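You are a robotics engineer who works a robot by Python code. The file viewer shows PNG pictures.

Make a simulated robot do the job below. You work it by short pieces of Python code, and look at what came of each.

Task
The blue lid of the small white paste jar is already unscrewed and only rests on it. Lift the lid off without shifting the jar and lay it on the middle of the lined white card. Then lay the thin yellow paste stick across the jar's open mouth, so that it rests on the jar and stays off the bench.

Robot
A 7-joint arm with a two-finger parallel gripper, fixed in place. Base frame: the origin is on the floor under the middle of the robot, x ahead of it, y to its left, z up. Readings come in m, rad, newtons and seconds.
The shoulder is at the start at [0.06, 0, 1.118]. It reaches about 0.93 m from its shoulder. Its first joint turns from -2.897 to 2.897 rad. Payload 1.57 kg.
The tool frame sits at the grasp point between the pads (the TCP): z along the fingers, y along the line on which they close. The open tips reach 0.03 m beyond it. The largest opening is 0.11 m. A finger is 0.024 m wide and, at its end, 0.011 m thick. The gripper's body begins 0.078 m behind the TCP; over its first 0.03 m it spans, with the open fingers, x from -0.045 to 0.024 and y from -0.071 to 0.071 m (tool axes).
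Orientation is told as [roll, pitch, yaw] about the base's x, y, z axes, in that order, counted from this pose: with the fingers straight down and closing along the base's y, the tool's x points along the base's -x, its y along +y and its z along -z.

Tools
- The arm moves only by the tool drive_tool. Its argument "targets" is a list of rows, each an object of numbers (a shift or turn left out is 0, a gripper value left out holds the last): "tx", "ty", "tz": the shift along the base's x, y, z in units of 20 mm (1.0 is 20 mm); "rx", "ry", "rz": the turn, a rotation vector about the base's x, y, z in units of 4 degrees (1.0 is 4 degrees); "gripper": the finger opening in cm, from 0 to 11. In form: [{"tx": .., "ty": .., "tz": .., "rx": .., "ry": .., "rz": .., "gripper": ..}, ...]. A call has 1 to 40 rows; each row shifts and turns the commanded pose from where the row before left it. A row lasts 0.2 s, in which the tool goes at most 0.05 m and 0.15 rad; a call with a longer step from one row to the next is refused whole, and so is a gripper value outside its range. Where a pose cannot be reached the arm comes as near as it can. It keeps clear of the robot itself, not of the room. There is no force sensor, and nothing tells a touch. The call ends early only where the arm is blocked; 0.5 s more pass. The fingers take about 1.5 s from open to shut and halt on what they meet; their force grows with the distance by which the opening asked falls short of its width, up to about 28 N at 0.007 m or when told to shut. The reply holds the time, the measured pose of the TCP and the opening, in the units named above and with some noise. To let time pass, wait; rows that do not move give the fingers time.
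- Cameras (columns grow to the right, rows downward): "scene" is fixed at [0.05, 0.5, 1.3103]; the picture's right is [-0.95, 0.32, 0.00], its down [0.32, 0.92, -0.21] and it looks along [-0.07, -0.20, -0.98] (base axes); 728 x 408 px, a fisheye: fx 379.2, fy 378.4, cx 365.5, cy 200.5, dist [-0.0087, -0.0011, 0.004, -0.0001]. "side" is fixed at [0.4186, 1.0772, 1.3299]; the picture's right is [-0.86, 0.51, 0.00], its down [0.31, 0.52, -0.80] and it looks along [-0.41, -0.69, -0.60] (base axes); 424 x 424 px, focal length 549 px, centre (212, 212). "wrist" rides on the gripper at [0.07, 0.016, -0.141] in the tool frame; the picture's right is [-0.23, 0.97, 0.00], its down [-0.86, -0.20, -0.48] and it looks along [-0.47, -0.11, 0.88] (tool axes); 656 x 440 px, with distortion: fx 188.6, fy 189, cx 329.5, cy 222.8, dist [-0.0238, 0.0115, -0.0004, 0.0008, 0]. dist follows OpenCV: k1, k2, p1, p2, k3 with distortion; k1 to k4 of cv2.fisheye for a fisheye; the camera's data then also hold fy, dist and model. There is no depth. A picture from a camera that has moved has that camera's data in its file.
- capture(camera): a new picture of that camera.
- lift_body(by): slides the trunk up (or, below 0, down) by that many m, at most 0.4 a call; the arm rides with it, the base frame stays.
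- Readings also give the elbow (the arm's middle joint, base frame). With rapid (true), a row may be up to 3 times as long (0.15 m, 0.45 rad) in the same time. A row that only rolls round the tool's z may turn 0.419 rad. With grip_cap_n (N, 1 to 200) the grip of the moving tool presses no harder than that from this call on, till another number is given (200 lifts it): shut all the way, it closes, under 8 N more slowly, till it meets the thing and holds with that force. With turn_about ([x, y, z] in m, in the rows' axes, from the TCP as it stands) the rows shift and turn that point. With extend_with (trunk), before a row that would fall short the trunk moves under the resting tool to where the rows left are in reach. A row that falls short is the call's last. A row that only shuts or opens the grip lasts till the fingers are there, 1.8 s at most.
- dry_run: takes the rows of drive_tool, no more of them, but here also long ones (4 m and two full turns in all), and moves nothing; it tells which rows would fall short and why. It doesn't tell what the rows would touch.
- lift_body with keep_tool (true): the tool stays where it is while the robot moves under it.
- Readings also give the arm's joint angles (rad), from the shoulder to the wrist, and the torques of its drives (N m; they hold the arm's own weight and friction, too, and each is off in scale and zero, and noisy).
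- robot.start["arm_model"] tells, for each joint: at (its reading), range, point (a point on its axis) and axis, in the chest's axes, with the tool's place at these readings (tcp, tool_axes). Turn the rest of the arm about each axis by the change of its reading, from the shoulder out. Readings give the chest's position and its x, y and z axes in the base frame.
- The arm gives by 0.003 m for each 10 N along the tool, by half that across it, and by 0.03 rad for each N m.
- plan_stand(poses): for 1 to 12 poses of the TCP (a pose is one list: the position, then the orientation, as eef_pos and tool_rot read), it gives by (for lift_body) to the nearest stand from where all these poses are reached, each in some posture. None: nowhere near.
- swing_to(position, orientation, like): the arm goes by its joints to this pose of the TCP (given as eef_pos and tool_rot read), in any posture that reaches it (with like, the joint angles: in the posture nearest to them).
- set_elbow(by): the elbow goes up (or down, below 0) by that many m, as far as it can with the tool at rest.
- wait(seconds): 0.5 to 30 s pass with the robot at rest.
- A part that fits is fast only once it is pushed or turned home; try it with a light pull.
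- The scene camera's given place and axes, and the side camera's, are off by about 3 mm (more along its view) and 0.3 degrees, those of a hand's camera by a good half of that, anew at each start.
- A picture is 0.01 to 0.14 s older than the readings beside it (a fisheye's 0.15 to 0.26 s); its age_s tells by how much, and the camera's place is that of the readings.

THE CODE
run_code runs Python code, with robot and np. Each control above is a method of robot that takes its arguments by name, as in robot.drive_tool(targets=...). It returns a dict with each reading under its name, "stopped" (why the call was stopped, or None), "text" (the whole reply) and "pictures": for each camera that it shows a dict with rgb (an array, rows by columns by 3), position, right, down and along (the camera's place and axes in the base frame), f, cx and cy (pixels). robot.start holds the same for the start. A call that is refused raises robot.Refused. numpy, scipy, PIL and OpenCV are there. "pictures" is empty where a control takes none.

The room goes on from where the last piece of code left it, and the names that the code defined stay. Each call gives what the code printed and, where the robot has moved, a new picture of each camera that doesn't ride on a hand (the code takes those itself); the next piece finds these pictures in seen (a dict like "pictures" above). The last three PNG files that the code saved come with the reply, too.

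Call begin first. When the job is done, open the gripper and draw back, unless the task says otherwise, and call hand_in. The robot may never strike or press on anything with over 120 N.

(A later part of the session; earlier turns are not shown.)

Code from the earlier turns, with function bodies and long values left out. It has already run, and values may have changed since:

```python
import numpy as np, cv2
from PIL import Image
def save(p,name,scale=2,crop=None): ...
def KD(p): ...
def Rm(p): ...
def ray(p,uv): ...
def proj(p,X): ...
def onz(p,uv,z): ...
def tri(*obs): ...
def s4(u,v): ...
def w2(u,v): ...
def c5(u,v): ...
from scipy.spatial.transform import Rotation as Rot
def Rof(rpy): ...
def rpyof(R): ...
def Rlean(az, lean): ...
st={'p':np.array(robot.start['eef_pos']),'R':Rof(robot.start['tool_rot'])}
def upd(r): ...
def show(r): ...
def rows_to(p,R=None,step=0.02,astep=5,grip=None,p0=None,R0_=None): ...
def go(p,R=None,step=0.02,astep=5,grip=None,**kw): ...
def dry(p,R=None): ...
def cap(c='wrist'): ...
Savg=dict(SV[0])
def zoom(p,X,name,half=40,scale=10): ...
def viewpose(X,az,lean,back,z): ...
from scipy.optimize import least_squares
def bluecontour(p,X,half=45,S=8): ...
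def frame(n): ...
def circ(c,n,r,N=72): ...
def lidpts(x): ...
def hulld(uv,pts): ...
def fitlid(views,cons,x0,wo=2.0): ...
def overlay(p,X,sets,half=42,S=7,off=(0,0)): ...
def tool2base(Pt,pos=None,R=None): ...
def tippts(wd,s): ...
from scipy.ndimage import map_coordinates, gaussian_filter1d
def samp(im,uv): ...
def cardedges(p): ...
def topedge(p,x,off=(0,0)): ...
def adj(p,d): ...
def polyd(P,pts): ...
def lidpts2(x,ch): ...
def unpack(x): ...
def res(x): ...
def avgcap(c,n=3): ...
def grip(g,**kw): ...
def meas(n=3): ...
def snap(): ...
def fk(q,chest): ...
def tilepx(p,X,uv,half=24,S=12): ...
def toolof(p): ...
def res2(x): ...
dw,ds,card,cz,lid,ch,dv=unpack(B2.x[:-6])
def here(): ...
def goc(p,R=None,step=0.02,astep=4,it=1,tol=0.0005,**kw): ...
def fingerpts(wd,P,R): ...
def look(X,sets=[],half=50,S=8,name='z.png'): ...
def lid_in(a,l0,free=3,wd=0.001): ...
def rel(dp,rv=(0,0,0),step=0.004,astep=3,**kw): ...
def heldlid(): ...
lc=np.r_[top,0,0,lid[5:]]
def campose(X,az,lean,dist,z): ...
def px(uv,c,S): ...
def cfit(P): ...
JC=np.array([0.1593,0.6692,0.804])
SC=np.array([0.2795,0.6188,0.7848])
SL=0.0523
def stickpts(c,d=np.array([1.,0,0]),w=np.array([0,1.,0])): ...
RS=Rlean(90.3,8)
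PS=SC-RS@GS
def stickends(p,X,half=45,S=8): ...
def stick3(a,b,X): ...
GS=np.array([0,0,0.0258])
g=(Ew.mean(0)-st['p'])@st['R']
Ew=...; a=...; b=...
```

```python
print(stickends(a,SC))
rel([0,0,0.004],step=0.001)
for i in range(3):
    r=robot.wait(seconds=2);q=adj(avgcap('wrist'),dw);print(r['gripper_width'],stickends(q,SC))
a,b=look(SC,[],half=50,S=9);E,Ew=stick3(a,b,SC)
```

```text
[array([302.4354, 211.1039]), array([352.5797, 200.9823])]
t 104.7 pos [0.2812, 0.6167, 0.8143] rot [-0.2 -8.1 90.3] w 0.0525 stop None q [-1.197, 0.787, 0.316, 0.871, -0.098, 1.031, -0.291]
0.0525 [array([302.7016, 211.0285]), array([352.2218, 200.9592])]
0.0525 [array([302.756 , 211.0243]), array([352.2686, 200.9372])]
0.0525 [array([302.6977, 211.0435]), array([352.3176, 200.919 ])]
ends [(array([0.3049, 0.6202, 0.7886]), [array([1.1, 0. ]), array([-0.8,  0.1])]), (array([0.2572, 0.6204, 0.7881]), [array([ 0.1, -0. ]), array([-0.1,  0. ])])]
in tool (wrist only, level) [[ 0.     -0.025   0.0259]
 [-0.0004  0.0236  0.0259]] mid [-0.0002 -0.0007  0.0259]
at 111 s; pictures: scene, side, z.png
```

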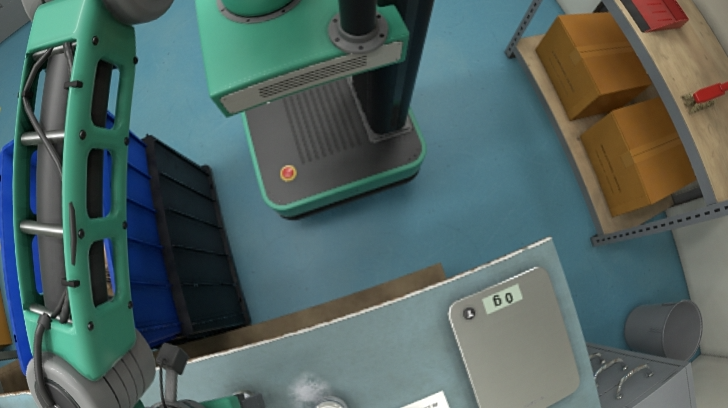

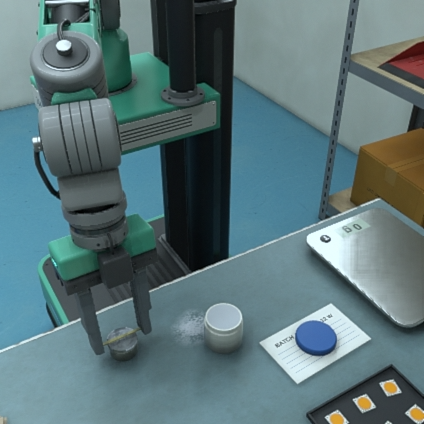

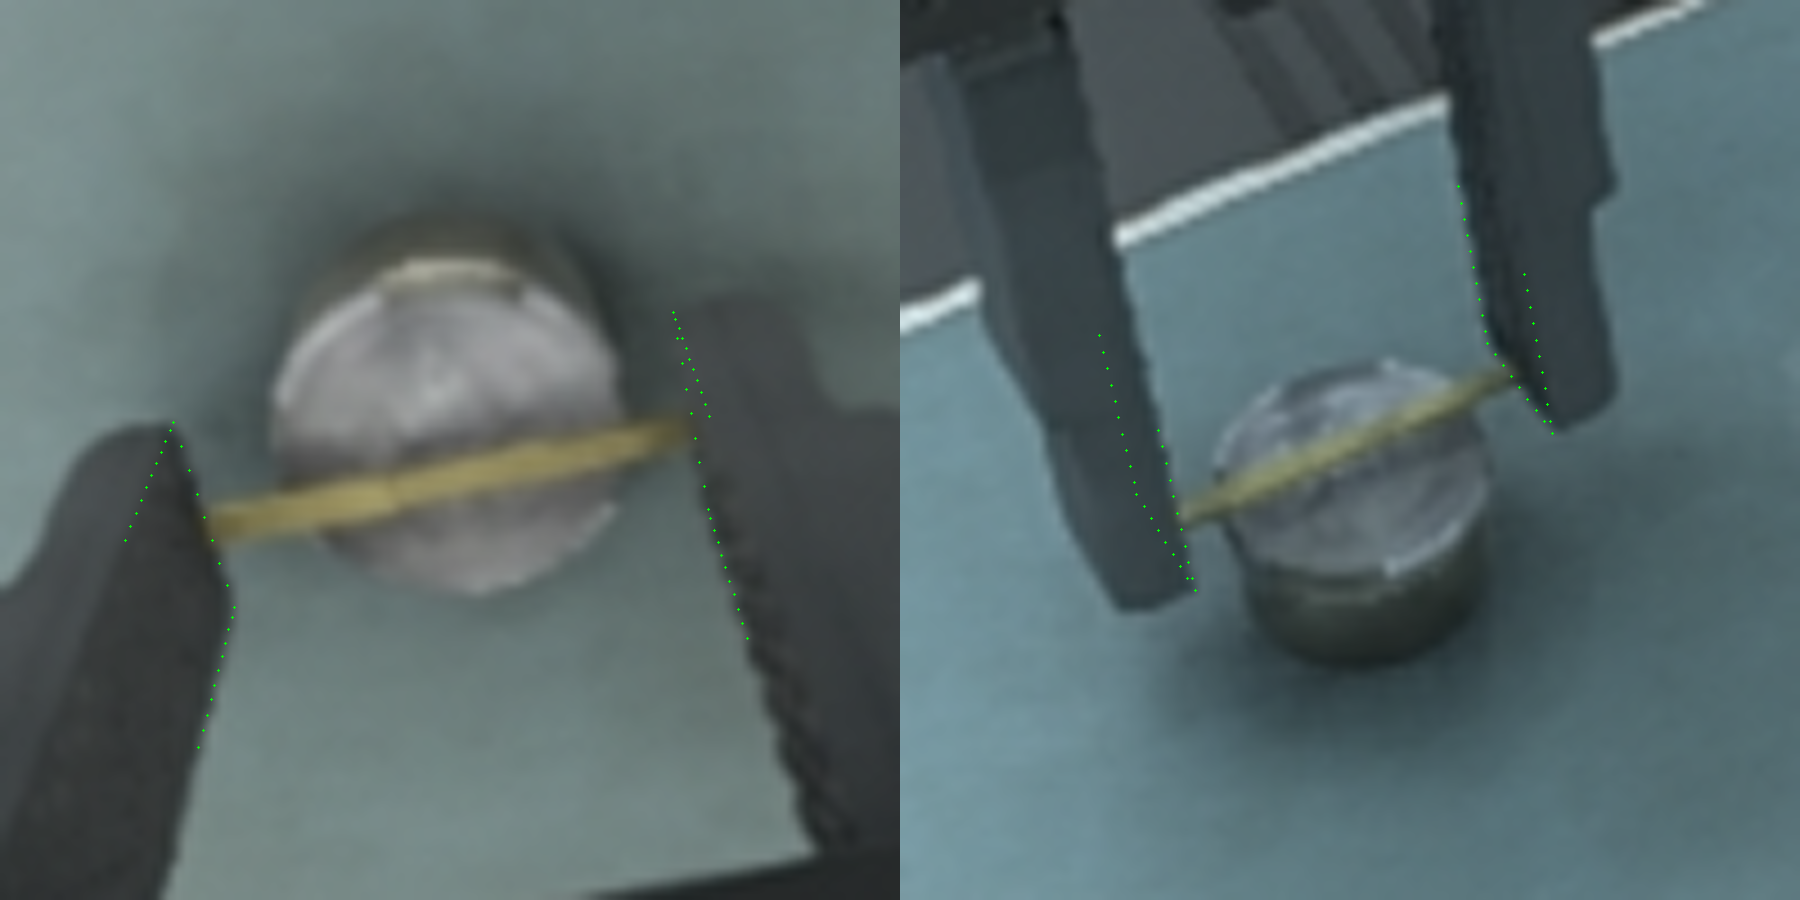

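```python
GS=np.array([-0.0003,0,0.0262])
PJ=JC+[0,0,0.0007]-RS@GS;print(PJ)
rel([0,0,0.04],step=0.006)
here();dry(PJ,RS)
goc(PJ+[0,0,0.024],RS,it=0,step=0.009)
goc(PJ+[0,0,0.012],RS,it=0,step=0.004)
RIM=circ(JC,[0,0,1],0.0232)
a,b=look(JC,[(RIM,(255,0,0))],half=50,S=9);E,Ew=stick3(a,b,JC+[0,0,.012])
```

```text
[0.1593 0.6653 0.8306]
t 113.0 pos [0.2816, 0.6161, 0.854] rot [-0.2 -8.1 90.3] w 0.0525 stop None q [-1.194, 0.749, 0.286, 0.869, -0.11, 1.1, -0.279]
every row is in reach
t 116.5 pos [0.1564, 0.6665, 0.8575] rot [-0.1 -7.6 90.6] w 0.0525 stop None q [-1.414, 0.864, 0.223, 0.754, -0.052, 1.169, -0.119]
  err mm [ 2.5  0.3 -1.5] deg [ 0.37 -0.07 -0.27]
t 118.2 pos [0.1597, 0.667, 0.8404] rot [-0.2 -8.1 90.1] w 0.0525 stop None q [-1.408, 0.871, 0.237, 0.763, -0.045, 1.129, -0.122]
  err mm [-1.  -1.6  0.5] deg [-0.2   0.18  0.21]
ends [(array([0.183 , 0.6715, 0.8166]), [array([2.1, 0.5]), array([-1.6,  0.1])]), (array([0.1353, 0.6714, 0.8162]), [array([0.9, 0.2]), array([-0.6,  0.2])])]
in tool (wrist only, level) [[-0.     -0.0245  0.026 ]
 [-0.0004  0.0243  0.0259]] mid [-0.0002 -0.0001  0.026 ]
at 119 s; pictures: scene, side, z.png
```

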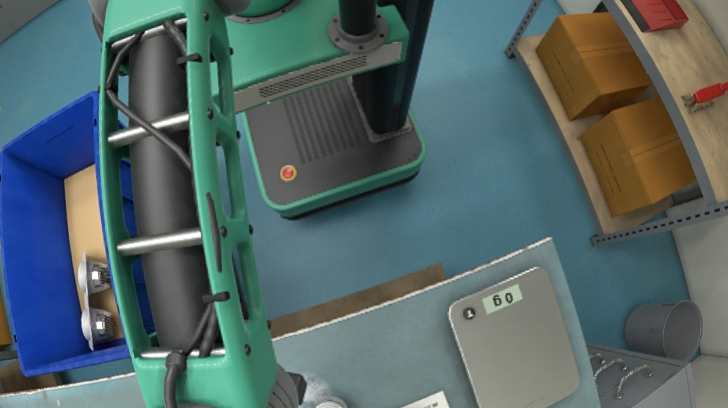

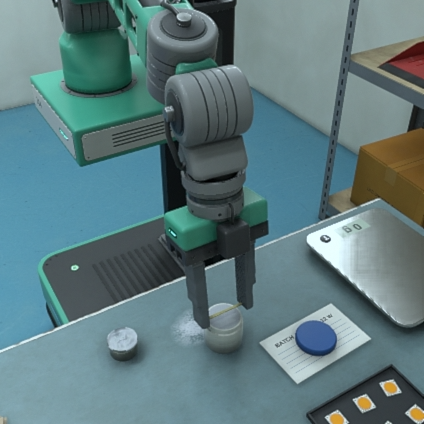

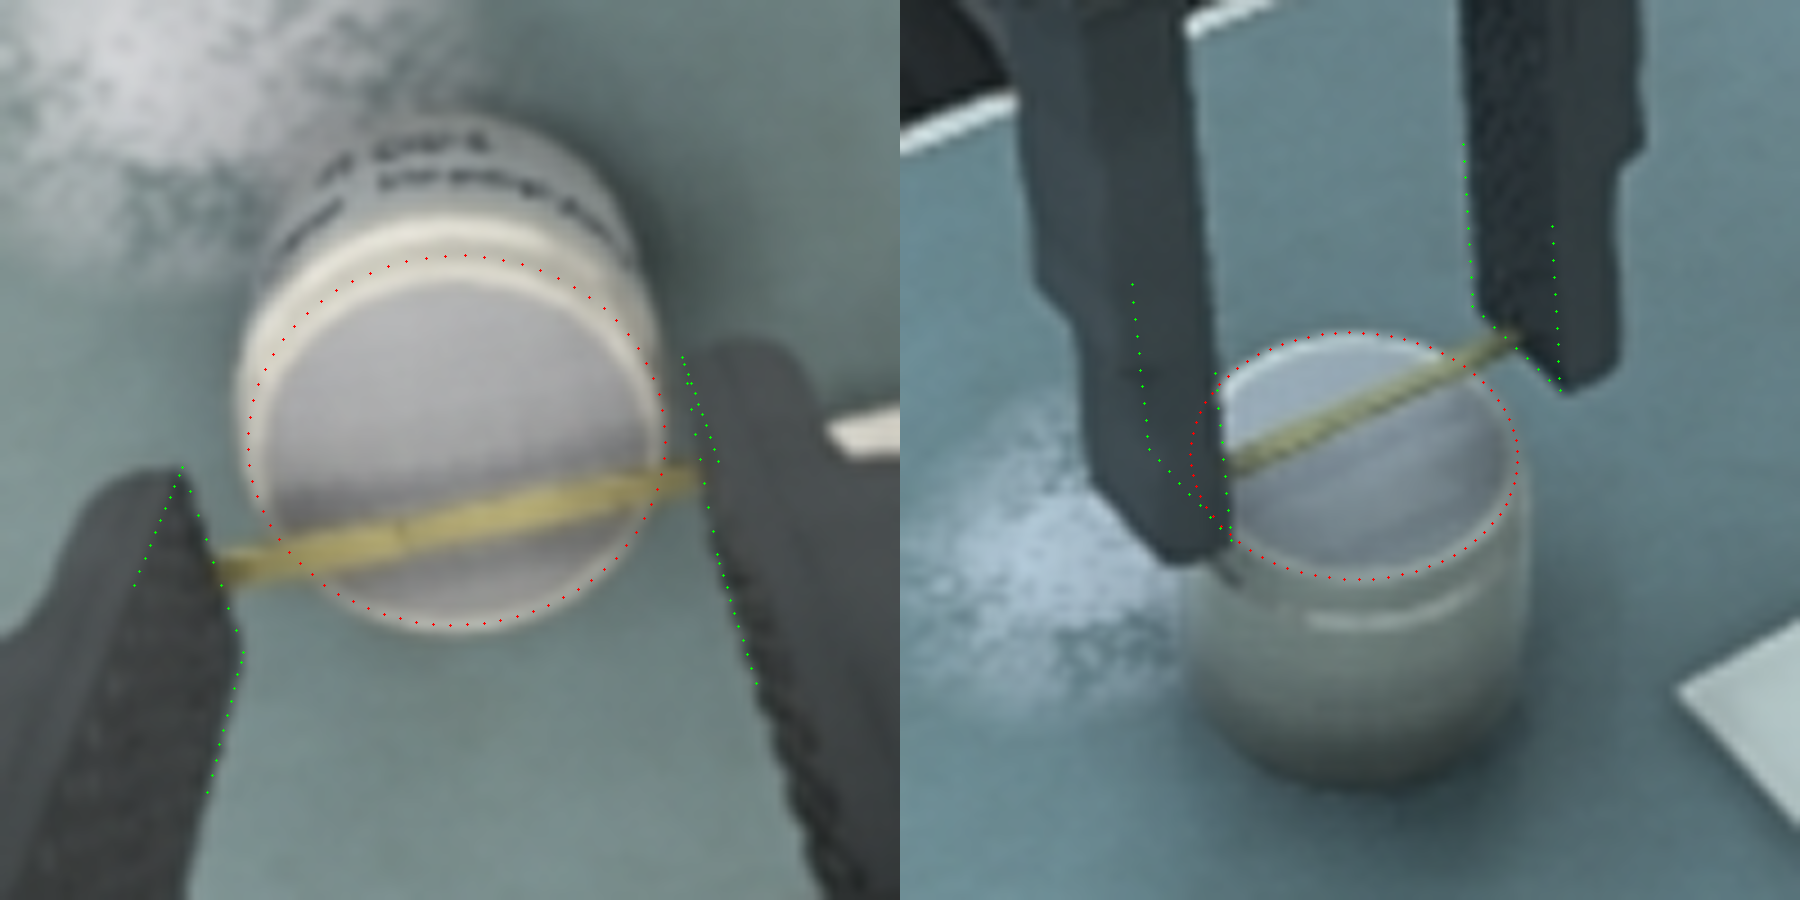

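```python
def rimcentre(a):
    pts=[]
    for t in np.radians(np.r_[40:141:10,215:326:10]):
        d=np.array([np.cos(t),np.sin(t),0]);rs=np.arange(.017,.0245,.0001)
        if np.sin(t)>0: rs=np.arange(.020,.027,.0001)
        uv=proj(a,JC+rs[:,None]*d);c=samp(a['rgb'],uv)
        if np.sin(t)>0: k=np.argmin(np.gradient(gaussian_filter1d(c[:,0],3)));pts.append(JC+rs[k]*d)
    return np.array(pts)
rel([-0.0006,-0.0015,-0.0085],step=0.002)
a,b=look(JC,[(RIM,(255,0,0))],half=42,S=11);E,Ew=stick3(a,b,JC+[0,0,.004])
print('model stick',st['p']+st['R']@GS)
P=rimcentre(a);print(np.linalg.norm(P-JC,axis=1))
```

```text
t 120.6 pos [0.1606, 0.6658, 0.8321] rot [-0.2 -8.1 90.1] w 0.0525 stop None q [-1.41, 0.867, 0.25, 0.775, -0.044, 1.11, -0.124]
ends [(array([0.183 , 0.6705, 0.808 ]), [array([1.4, 0.3]), array([-1.1,  0.1])]), (array([0.1342, 0.6706, 0.8077]), [array([0.8, 0.2]), array([-0.6,  0.2])])]
in tool (wrist only, level) [[-0.0001 -0.0246  0.0262]
 [-0.0006  0.0247  0.0261]] mid [-0.0003  0.0001  0.0262]
model stick [0.1597 0.67   0.8078]
[0.0248 0.025  0.0254 0.0254 0.0253 0.0254 0.0252 0.0249 0.0249 0.0246 0.0241]
at 121 s; pictures: scene, side, z.png
```

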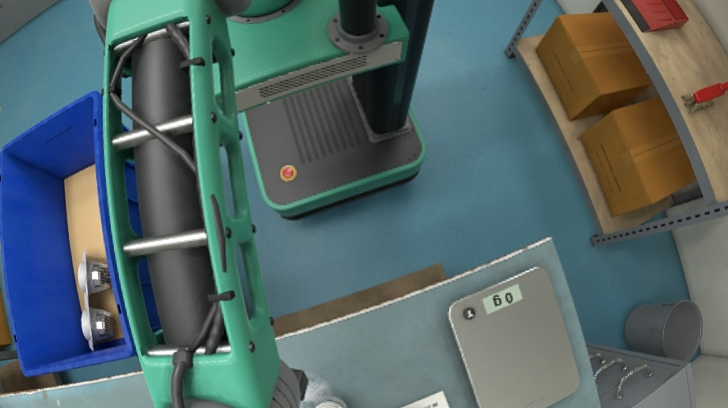

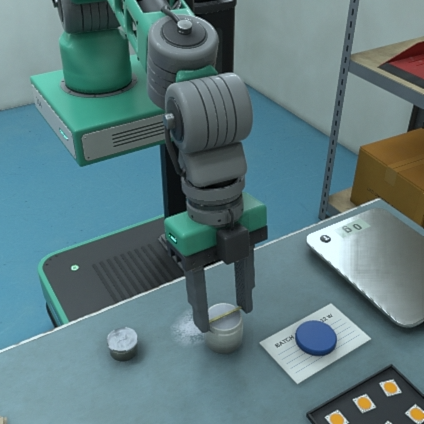

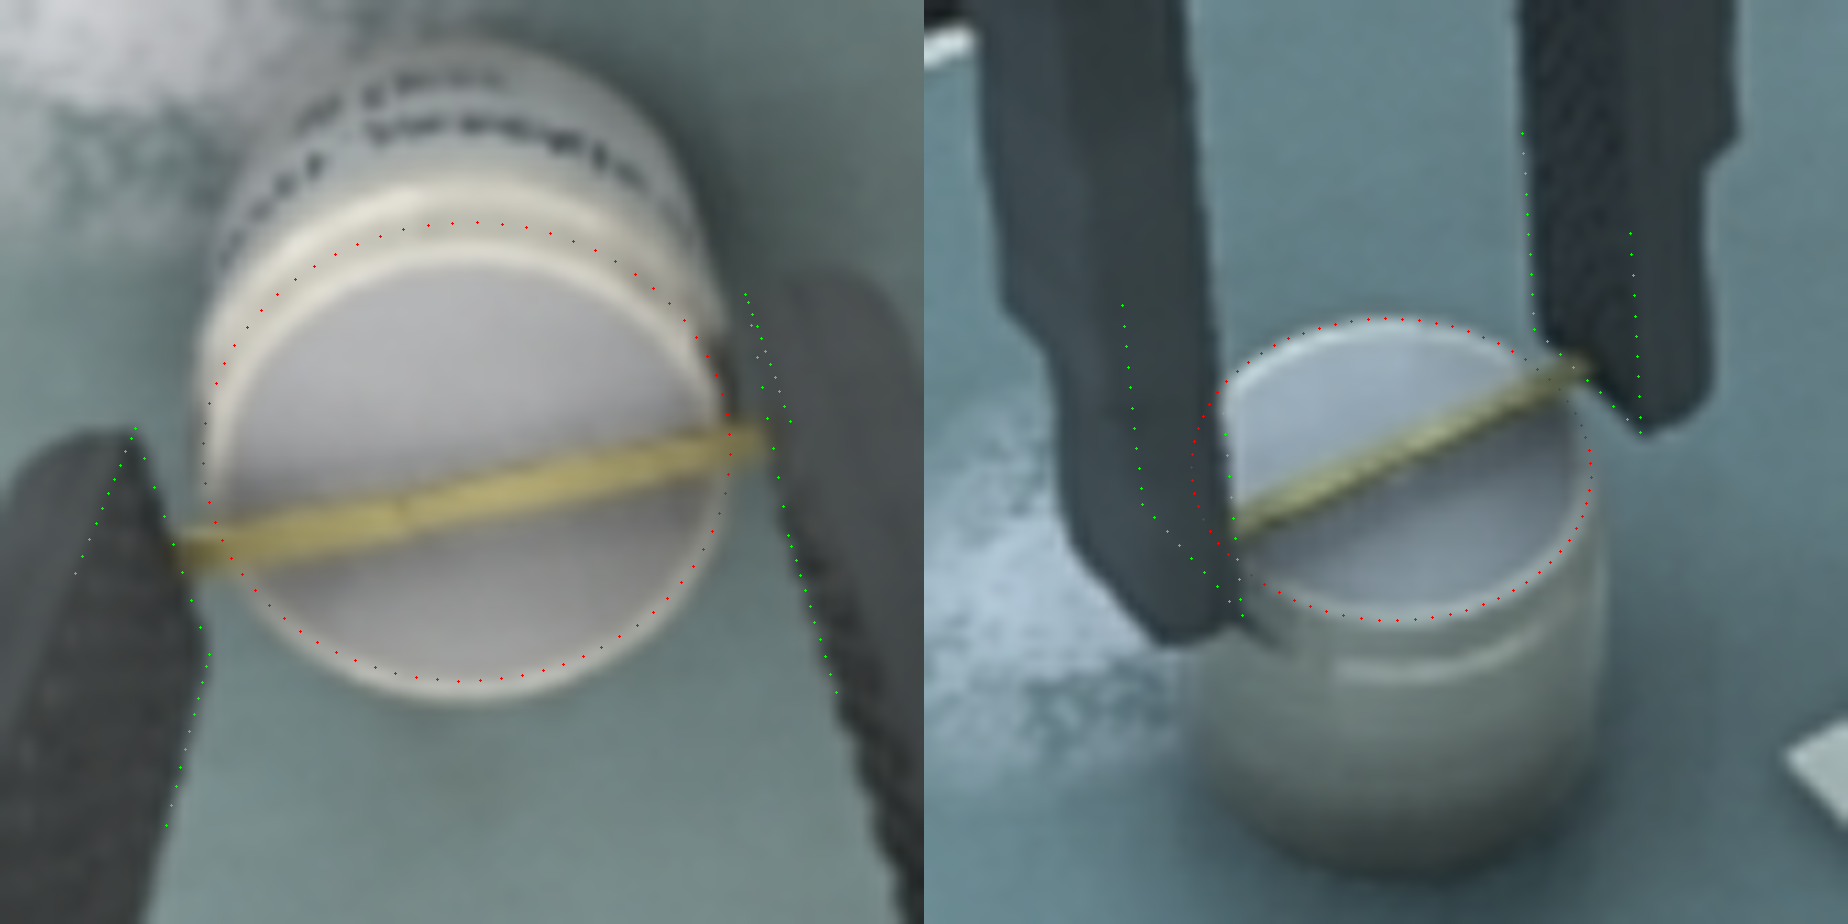

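```python
T0=np.mean([robot.wait(seconds=0.5)['joint torques'] for i in range(3)],0)
rel([0,-0.0007,-0.0023],step=0.0008)
T1=np.mean([robot.wait(seconds=0.5)['joint torques'] for i in range(3)],0);print(T0,T1)
a,b=look(JC,[(RIM,(255,0,0))],half=42,S=11);E,Ew=stick3(a,b,JC+[0,0,.001])
print('model stick',st['p']+st['R']@GS, stickends(a,JC))
P=rimcentre(a);print(np.linalg.norm(P-JC,axis=1))
```

```text
t 123.7 pos [0.1601, 0.6649, 0.8308] rot [-0.2 -8.1 90.1] w 0.0528 stop None q [-1.408, 0.864, 0.253, 0.78, -0.044, 1.103, -0.126]
[ -0.1933 -31.1667 -13.5367  -5.7067  -0.0333  -0.1033   0.07  ] [ -0.1667 -30.5    -13.1933  -5.4367   0.0033  -0.0233   0.04  ]
ends [(array([0.1833, 0.6694, 0.8063]), [array([1.2, 0.3]), array([-1. ,  0.1])]), (array([0.1345, 0.6695, 0.8057]), [array([0.2, 0. ]), array([-0.1,  0.1])])]
in tool (wrist only, level) [[ 0.0002 -0.0246  0.0253]
 [-0.0001  0.0252  0.0252]] mid [0.     0.0003 0.0253]
model stick [0.1598 0.6696 0.8051] [array([302.9433, 211.0674]), array([353.961 , 200.6292])]
[0.0241 0.0245 0.0246 0.0249 0.025  0.0248 0.025  0.025  0.0248 0.0245 0.0244]
at 126 s; pictures: scene, side, z.png
```

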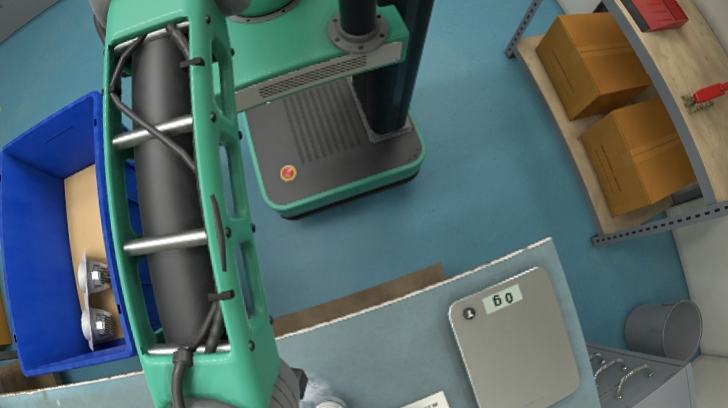

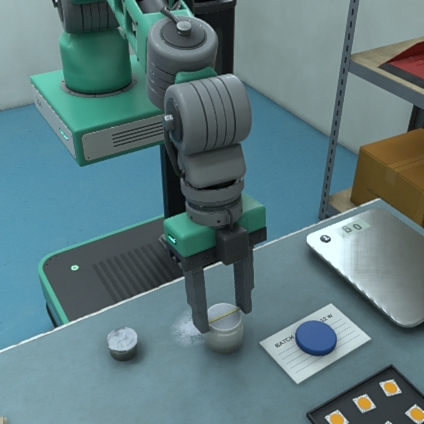

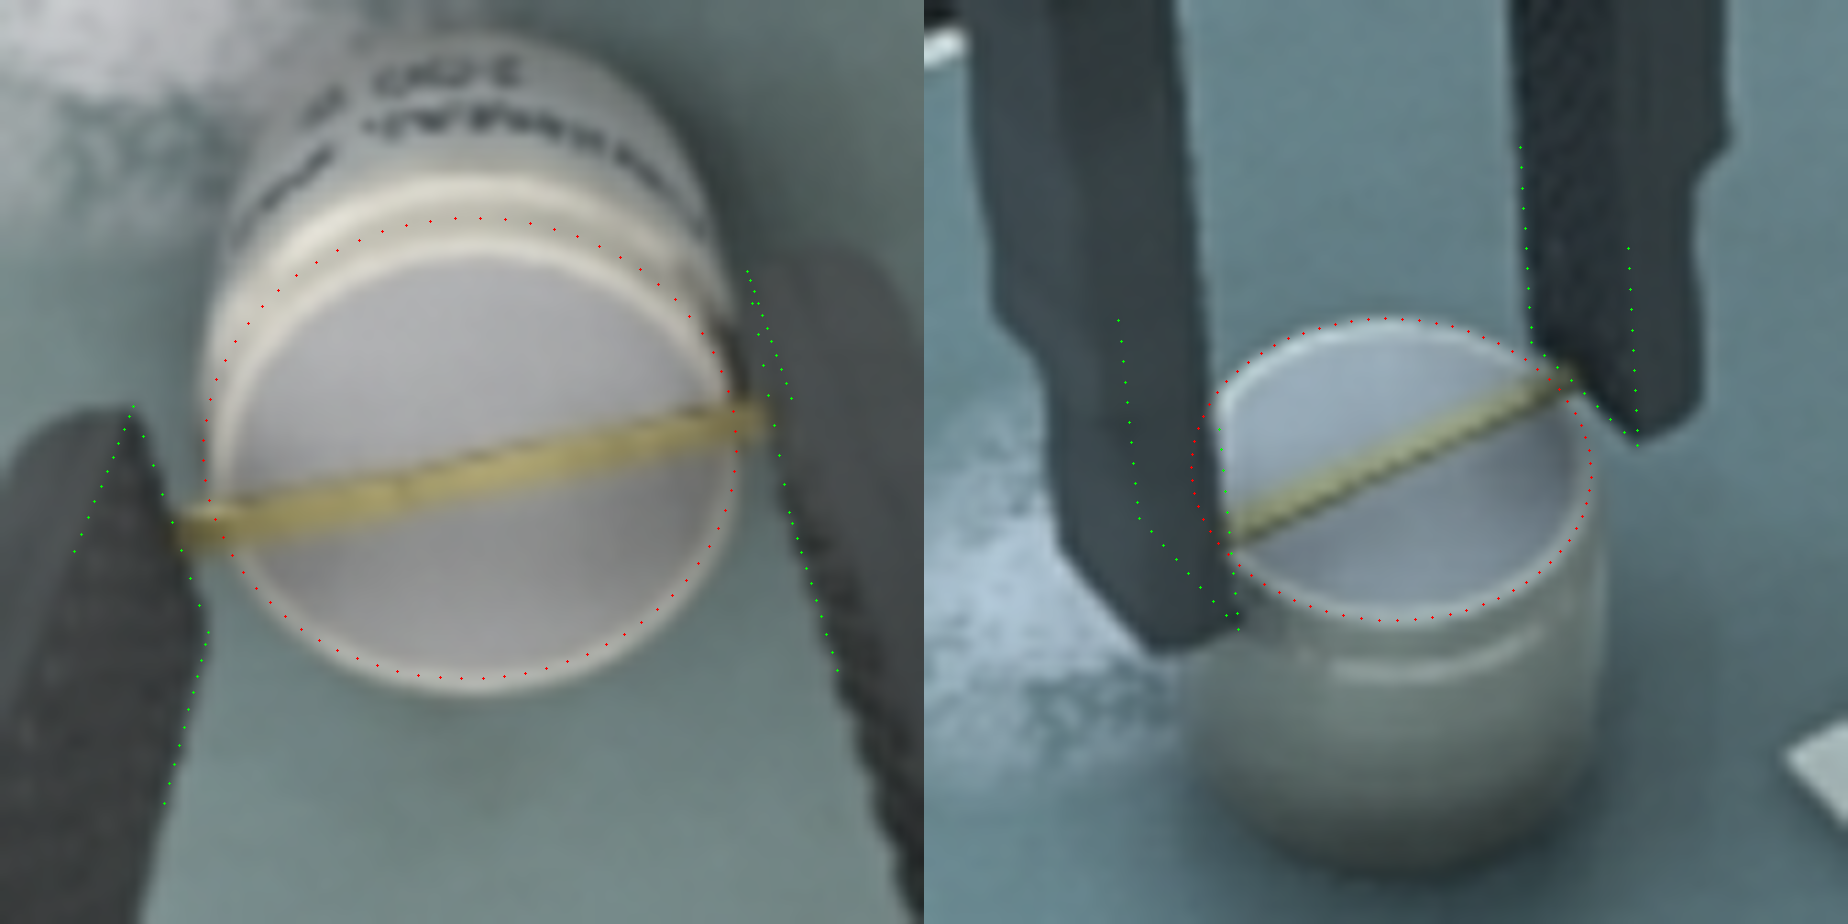

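```python
grip(6.6)
robot.wait(seconds=1)
rel([0,0,0.016],step=0.003)
rel([0,-0.02,0.05],step=0.012)
robot.wait(seconds=2)
a,b=look(JC,[(RIM,(255,0,0))],half=36,S=12);E,Ew=stick3(a,b,JC+[0,0,.001])
```

```text
t 127.0 pos [0.1599, 0.6644, 0.8305] rot [-0.3 -8.2 90.1] w 0.0665 stop None q [-1.41, 0.86, 0.255, 0.784, -0.042, 1.1, -0.126]
t 129.6 pos [0.1599, 0.6633, 0.847] rot [-0.3 -8.1 90.1] w 0.0665 stop None q [-1.41, 0.85, 0.241, 0.778, -0.044, 1.131, -0.124]
t 130.9 pos [0.1611, 0.6451, 0.8976] rot [-0.3 -8.2 90.1] w 0.0665 stop None q [-1.401, 0.709, 0.251, 0.867, -0.051, 1.173, -0.124]
ends [(array([0.1871, 0.6679, 0.804 ]), [array([0.4, 0.1]), array([-0.5,  0.1])]), (array([0.134 , 0.6679, 0.8038]), [array([0.4, 0.1]), array([-0.4,  0.1])])]
in tool (wrist only, level) [[-0.0102 -0.0259  0.0953]
 [-0.0102  0.0273  0.0951]] mid [-0.0102  0.0007  0.0952]
at 133 s; pictures: scene, side, z.png
```

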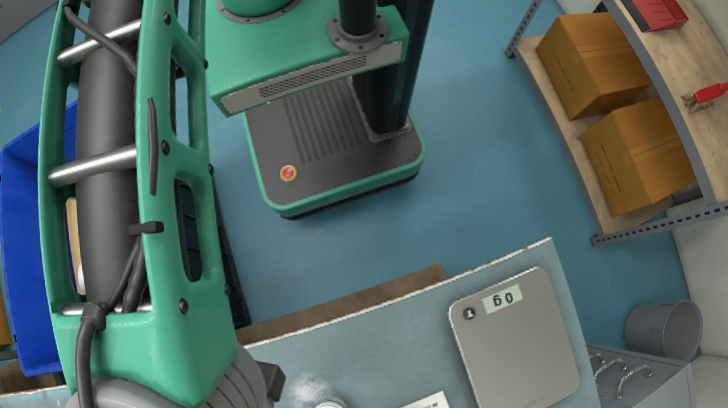

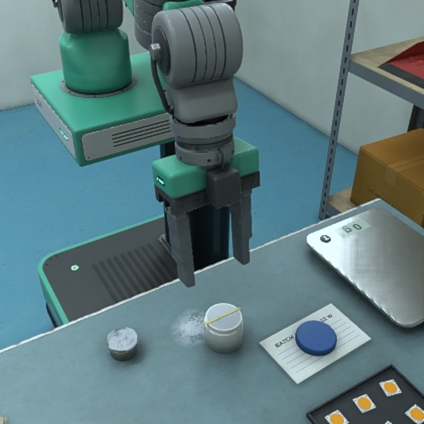

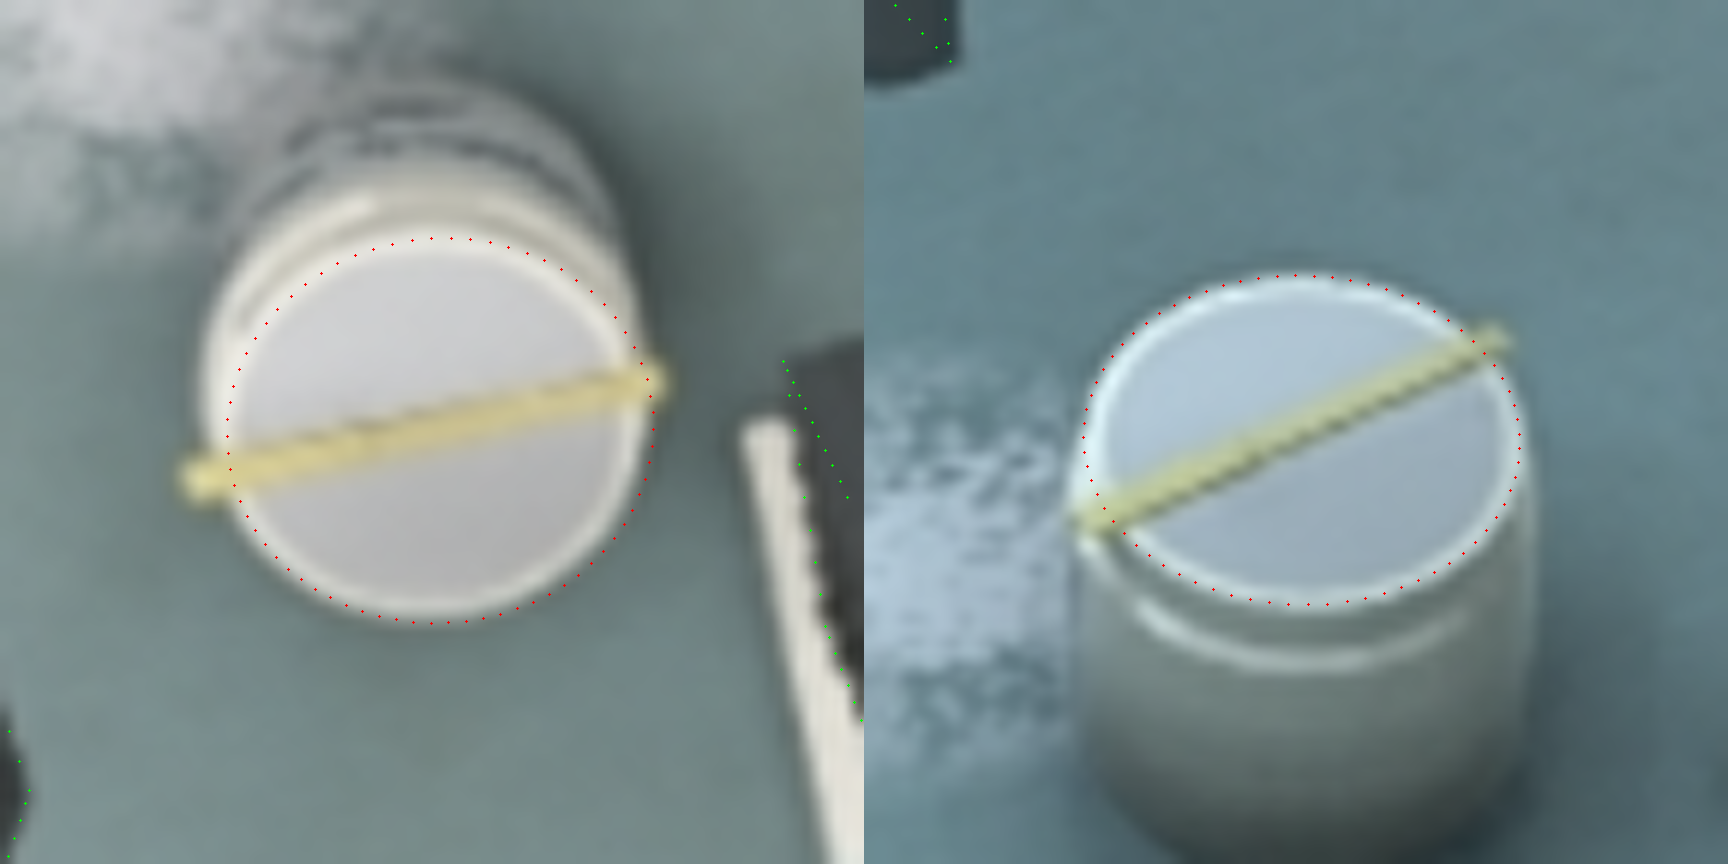

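```python
goc([0.17,0.55,0.94],Rlean(85,8),it=0,grip=11,grip_cap_n=200)
robot.wait(seconds=5)
b=adj(avgcap('side',5),ds)
l=lid_in(b,lc+[.003,0,0,0,0,0,0],free=2,wd=0.01)
CARD=card+[0.004,0];CZ=cz
ce=cardedges(b)
def rc(d):
    c=(card-card.mean(0))@Rot.from_euler('z',d[2]).as_matrix()[:2,:2].T+card.mean(0)+d[:2]
    C=np.c_[c,np.full(4,cz)]-b['position'];N=np.cross(C,np.roll(C,-1,0));N/=np.linalg.norm(N,axis=1)[:,None]
    return (ray(b,ce[:,1:])*N[ce[:,0].astype(int)]).sum(1)*b['f']
d=least_squares(rc,[.004,0,0],x_scale=.001,loss='soft_l1').x
print('card shift',d,'lid - card centre',l[:2]-card.mean(0)-d[:2])
c=(80,270,400,400)
up=lambda p:cv2.resize(p['rgb'][c[1]:c[3],c[0]:c[2]],None,fx=4,fy=4,interpolation=cv2.INTER_CUBIC)
Image.fromarray(np.vstack([up(Savg),up(b)])).save('z.png')
g=lambda p,r:cv2.cvtColor(p['rgb'][r[1]:r[3],r[0]:r[2]],cv2.COLOR_RGB2GRAY).astype(np.float32)
for nm,r_ in(('jar base',(200,339,250,358)),('tin base',(104,350,144,366))):
    W=np.eye(2,3,dtype=np.float32);_,W=cv2.findTransformECC(g(Savg,r_),g(b,r_),W,cv2.MOTION_TRANSLATION);print(nm,'shift px',W[:,2])
```

```text
t 135.1 pos [0.1671, 0.552, 0.9399] rot [ 0.1 -7.8 85.4] w 0.11 stop None q [-1.367, 0.279, 0.372, 1.264, -0.038, 1.091, -0.089]
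  err mm [ 2.3 -1.2 -0.1] deg [ 0.22 -0.07 -0.28]
card shift [0.0039 0.     0.0012] lid - card centre [-0.0007 -0.0008]
jar base shift px [ 1.3132 -0.8451]
tin base shift px [ 0.1642 -0.1372]
at 141 s; pictures: scene, side, z.png
```

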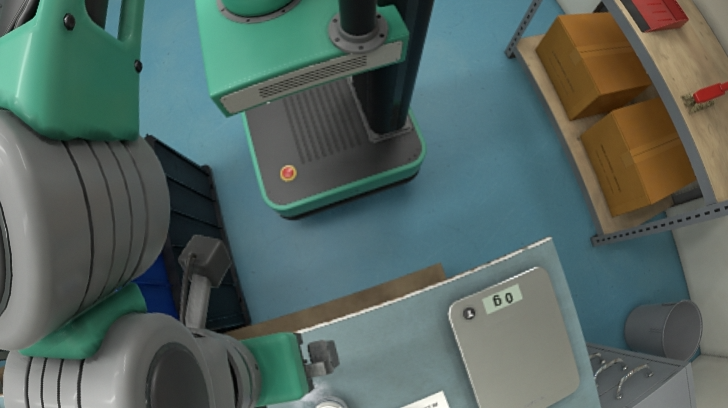

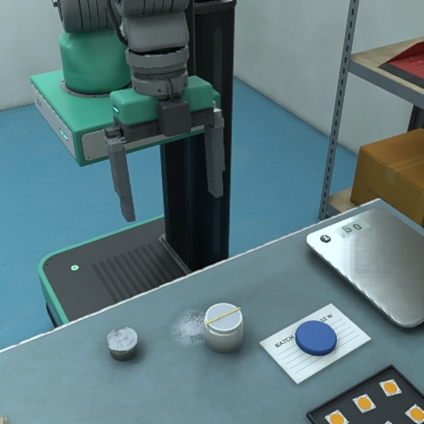

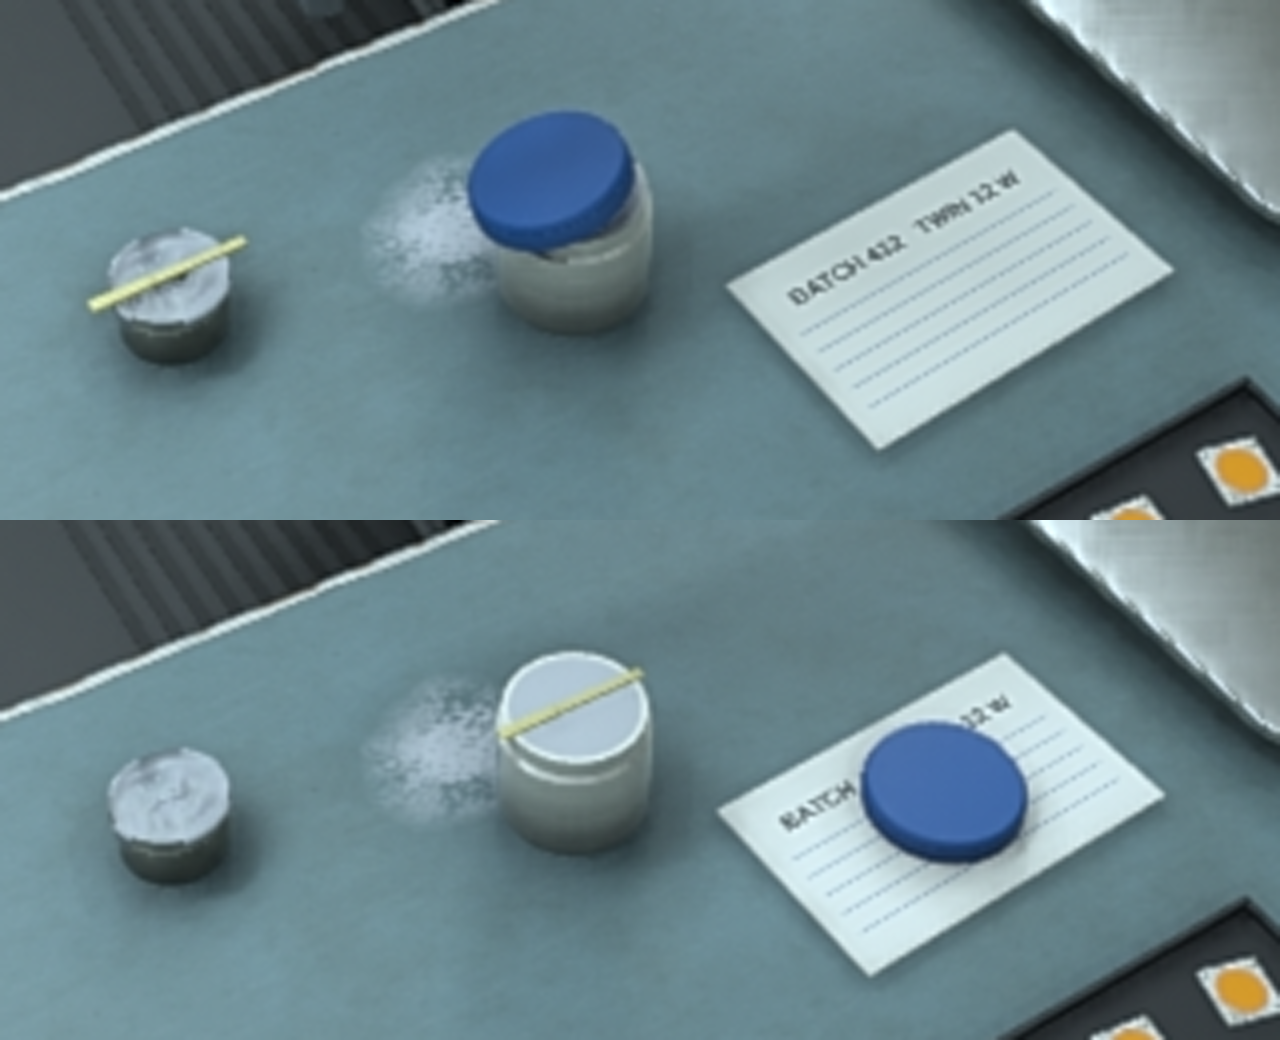

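```python
def edge(p,u0,u1):
    t=np.linspace(0,1,101);uv=np.array(u0)+(np.array(u1)-np.array(u0))*t[:,None]
    c=np.mean([samp(p['rgb'],uv+o) for o in([0,0],[.7,.7],[-.7,-.7])],0);v=(c[:,0]-c[:,2])/c.sum(1)
    return uv[np.argmax(np.abs(np.gradient(gaussian_filter1d(v,6)))[10:-10])+10].round(2)
for nm,u0,u1 in(('right',(237,333),(248,333)),('left',(200,340),(211,340)),('bottom',(224,347),(224,358)),('lower right',(234,344),(242,352))):
    print(nm,edge(Savg,u0,u1),edge(b,u0,u1))
sets=[(circ([*JC[:2],.762],[0,0,1],.025),(255,0,0))]
Image.fromarray(np.hstack([overlay(q,JC-[0,0,.02],sets,30,12) for q in(adj(Savg,ds),b)])).save('z.png')
```

```text
right [242.61 333.  ] [242.61 333.  ]
left [204.95 340.  ] [205.5 340. ]
bottom [224.   352.72] [224.   352.17]
lower right [237.36 347.36] [237.52 347.52]
at 141 s; pictures: z.png
```

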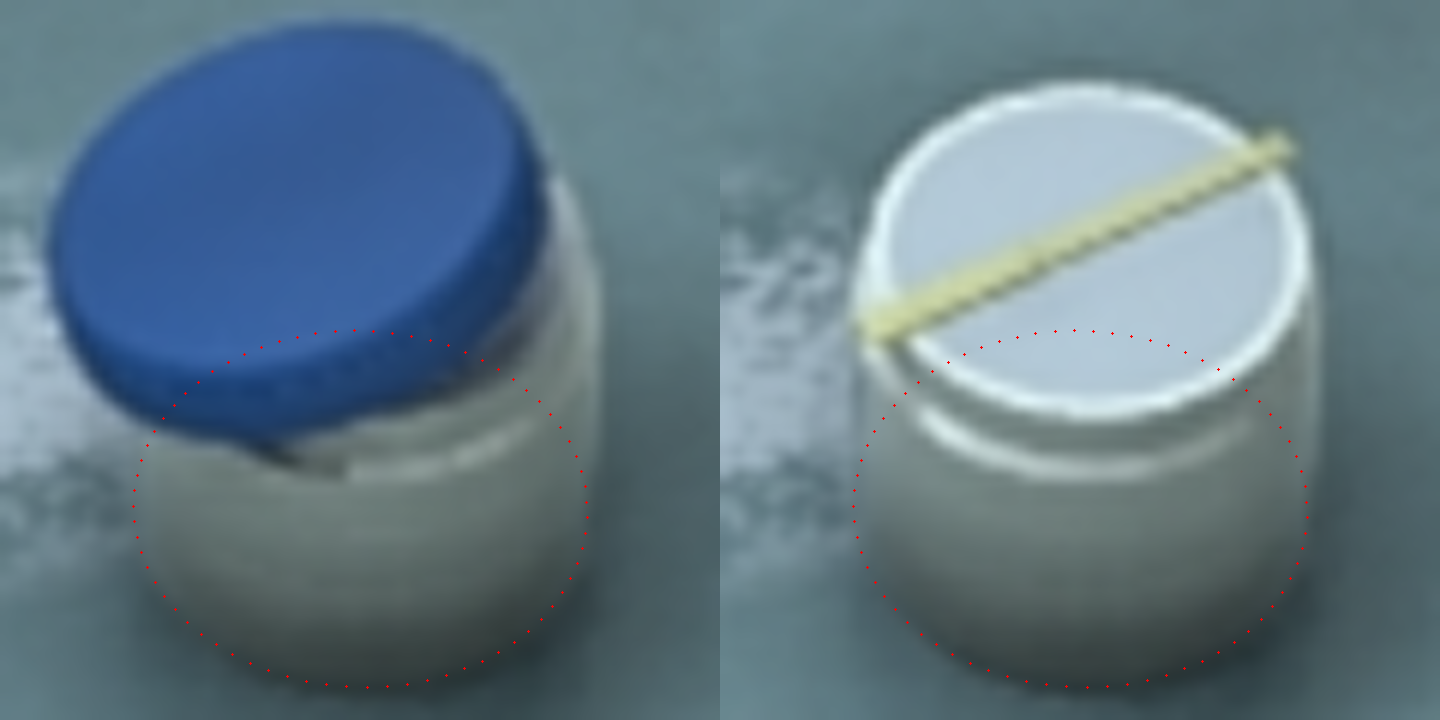

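Request:
hand_in()

```text
Handed in.
```

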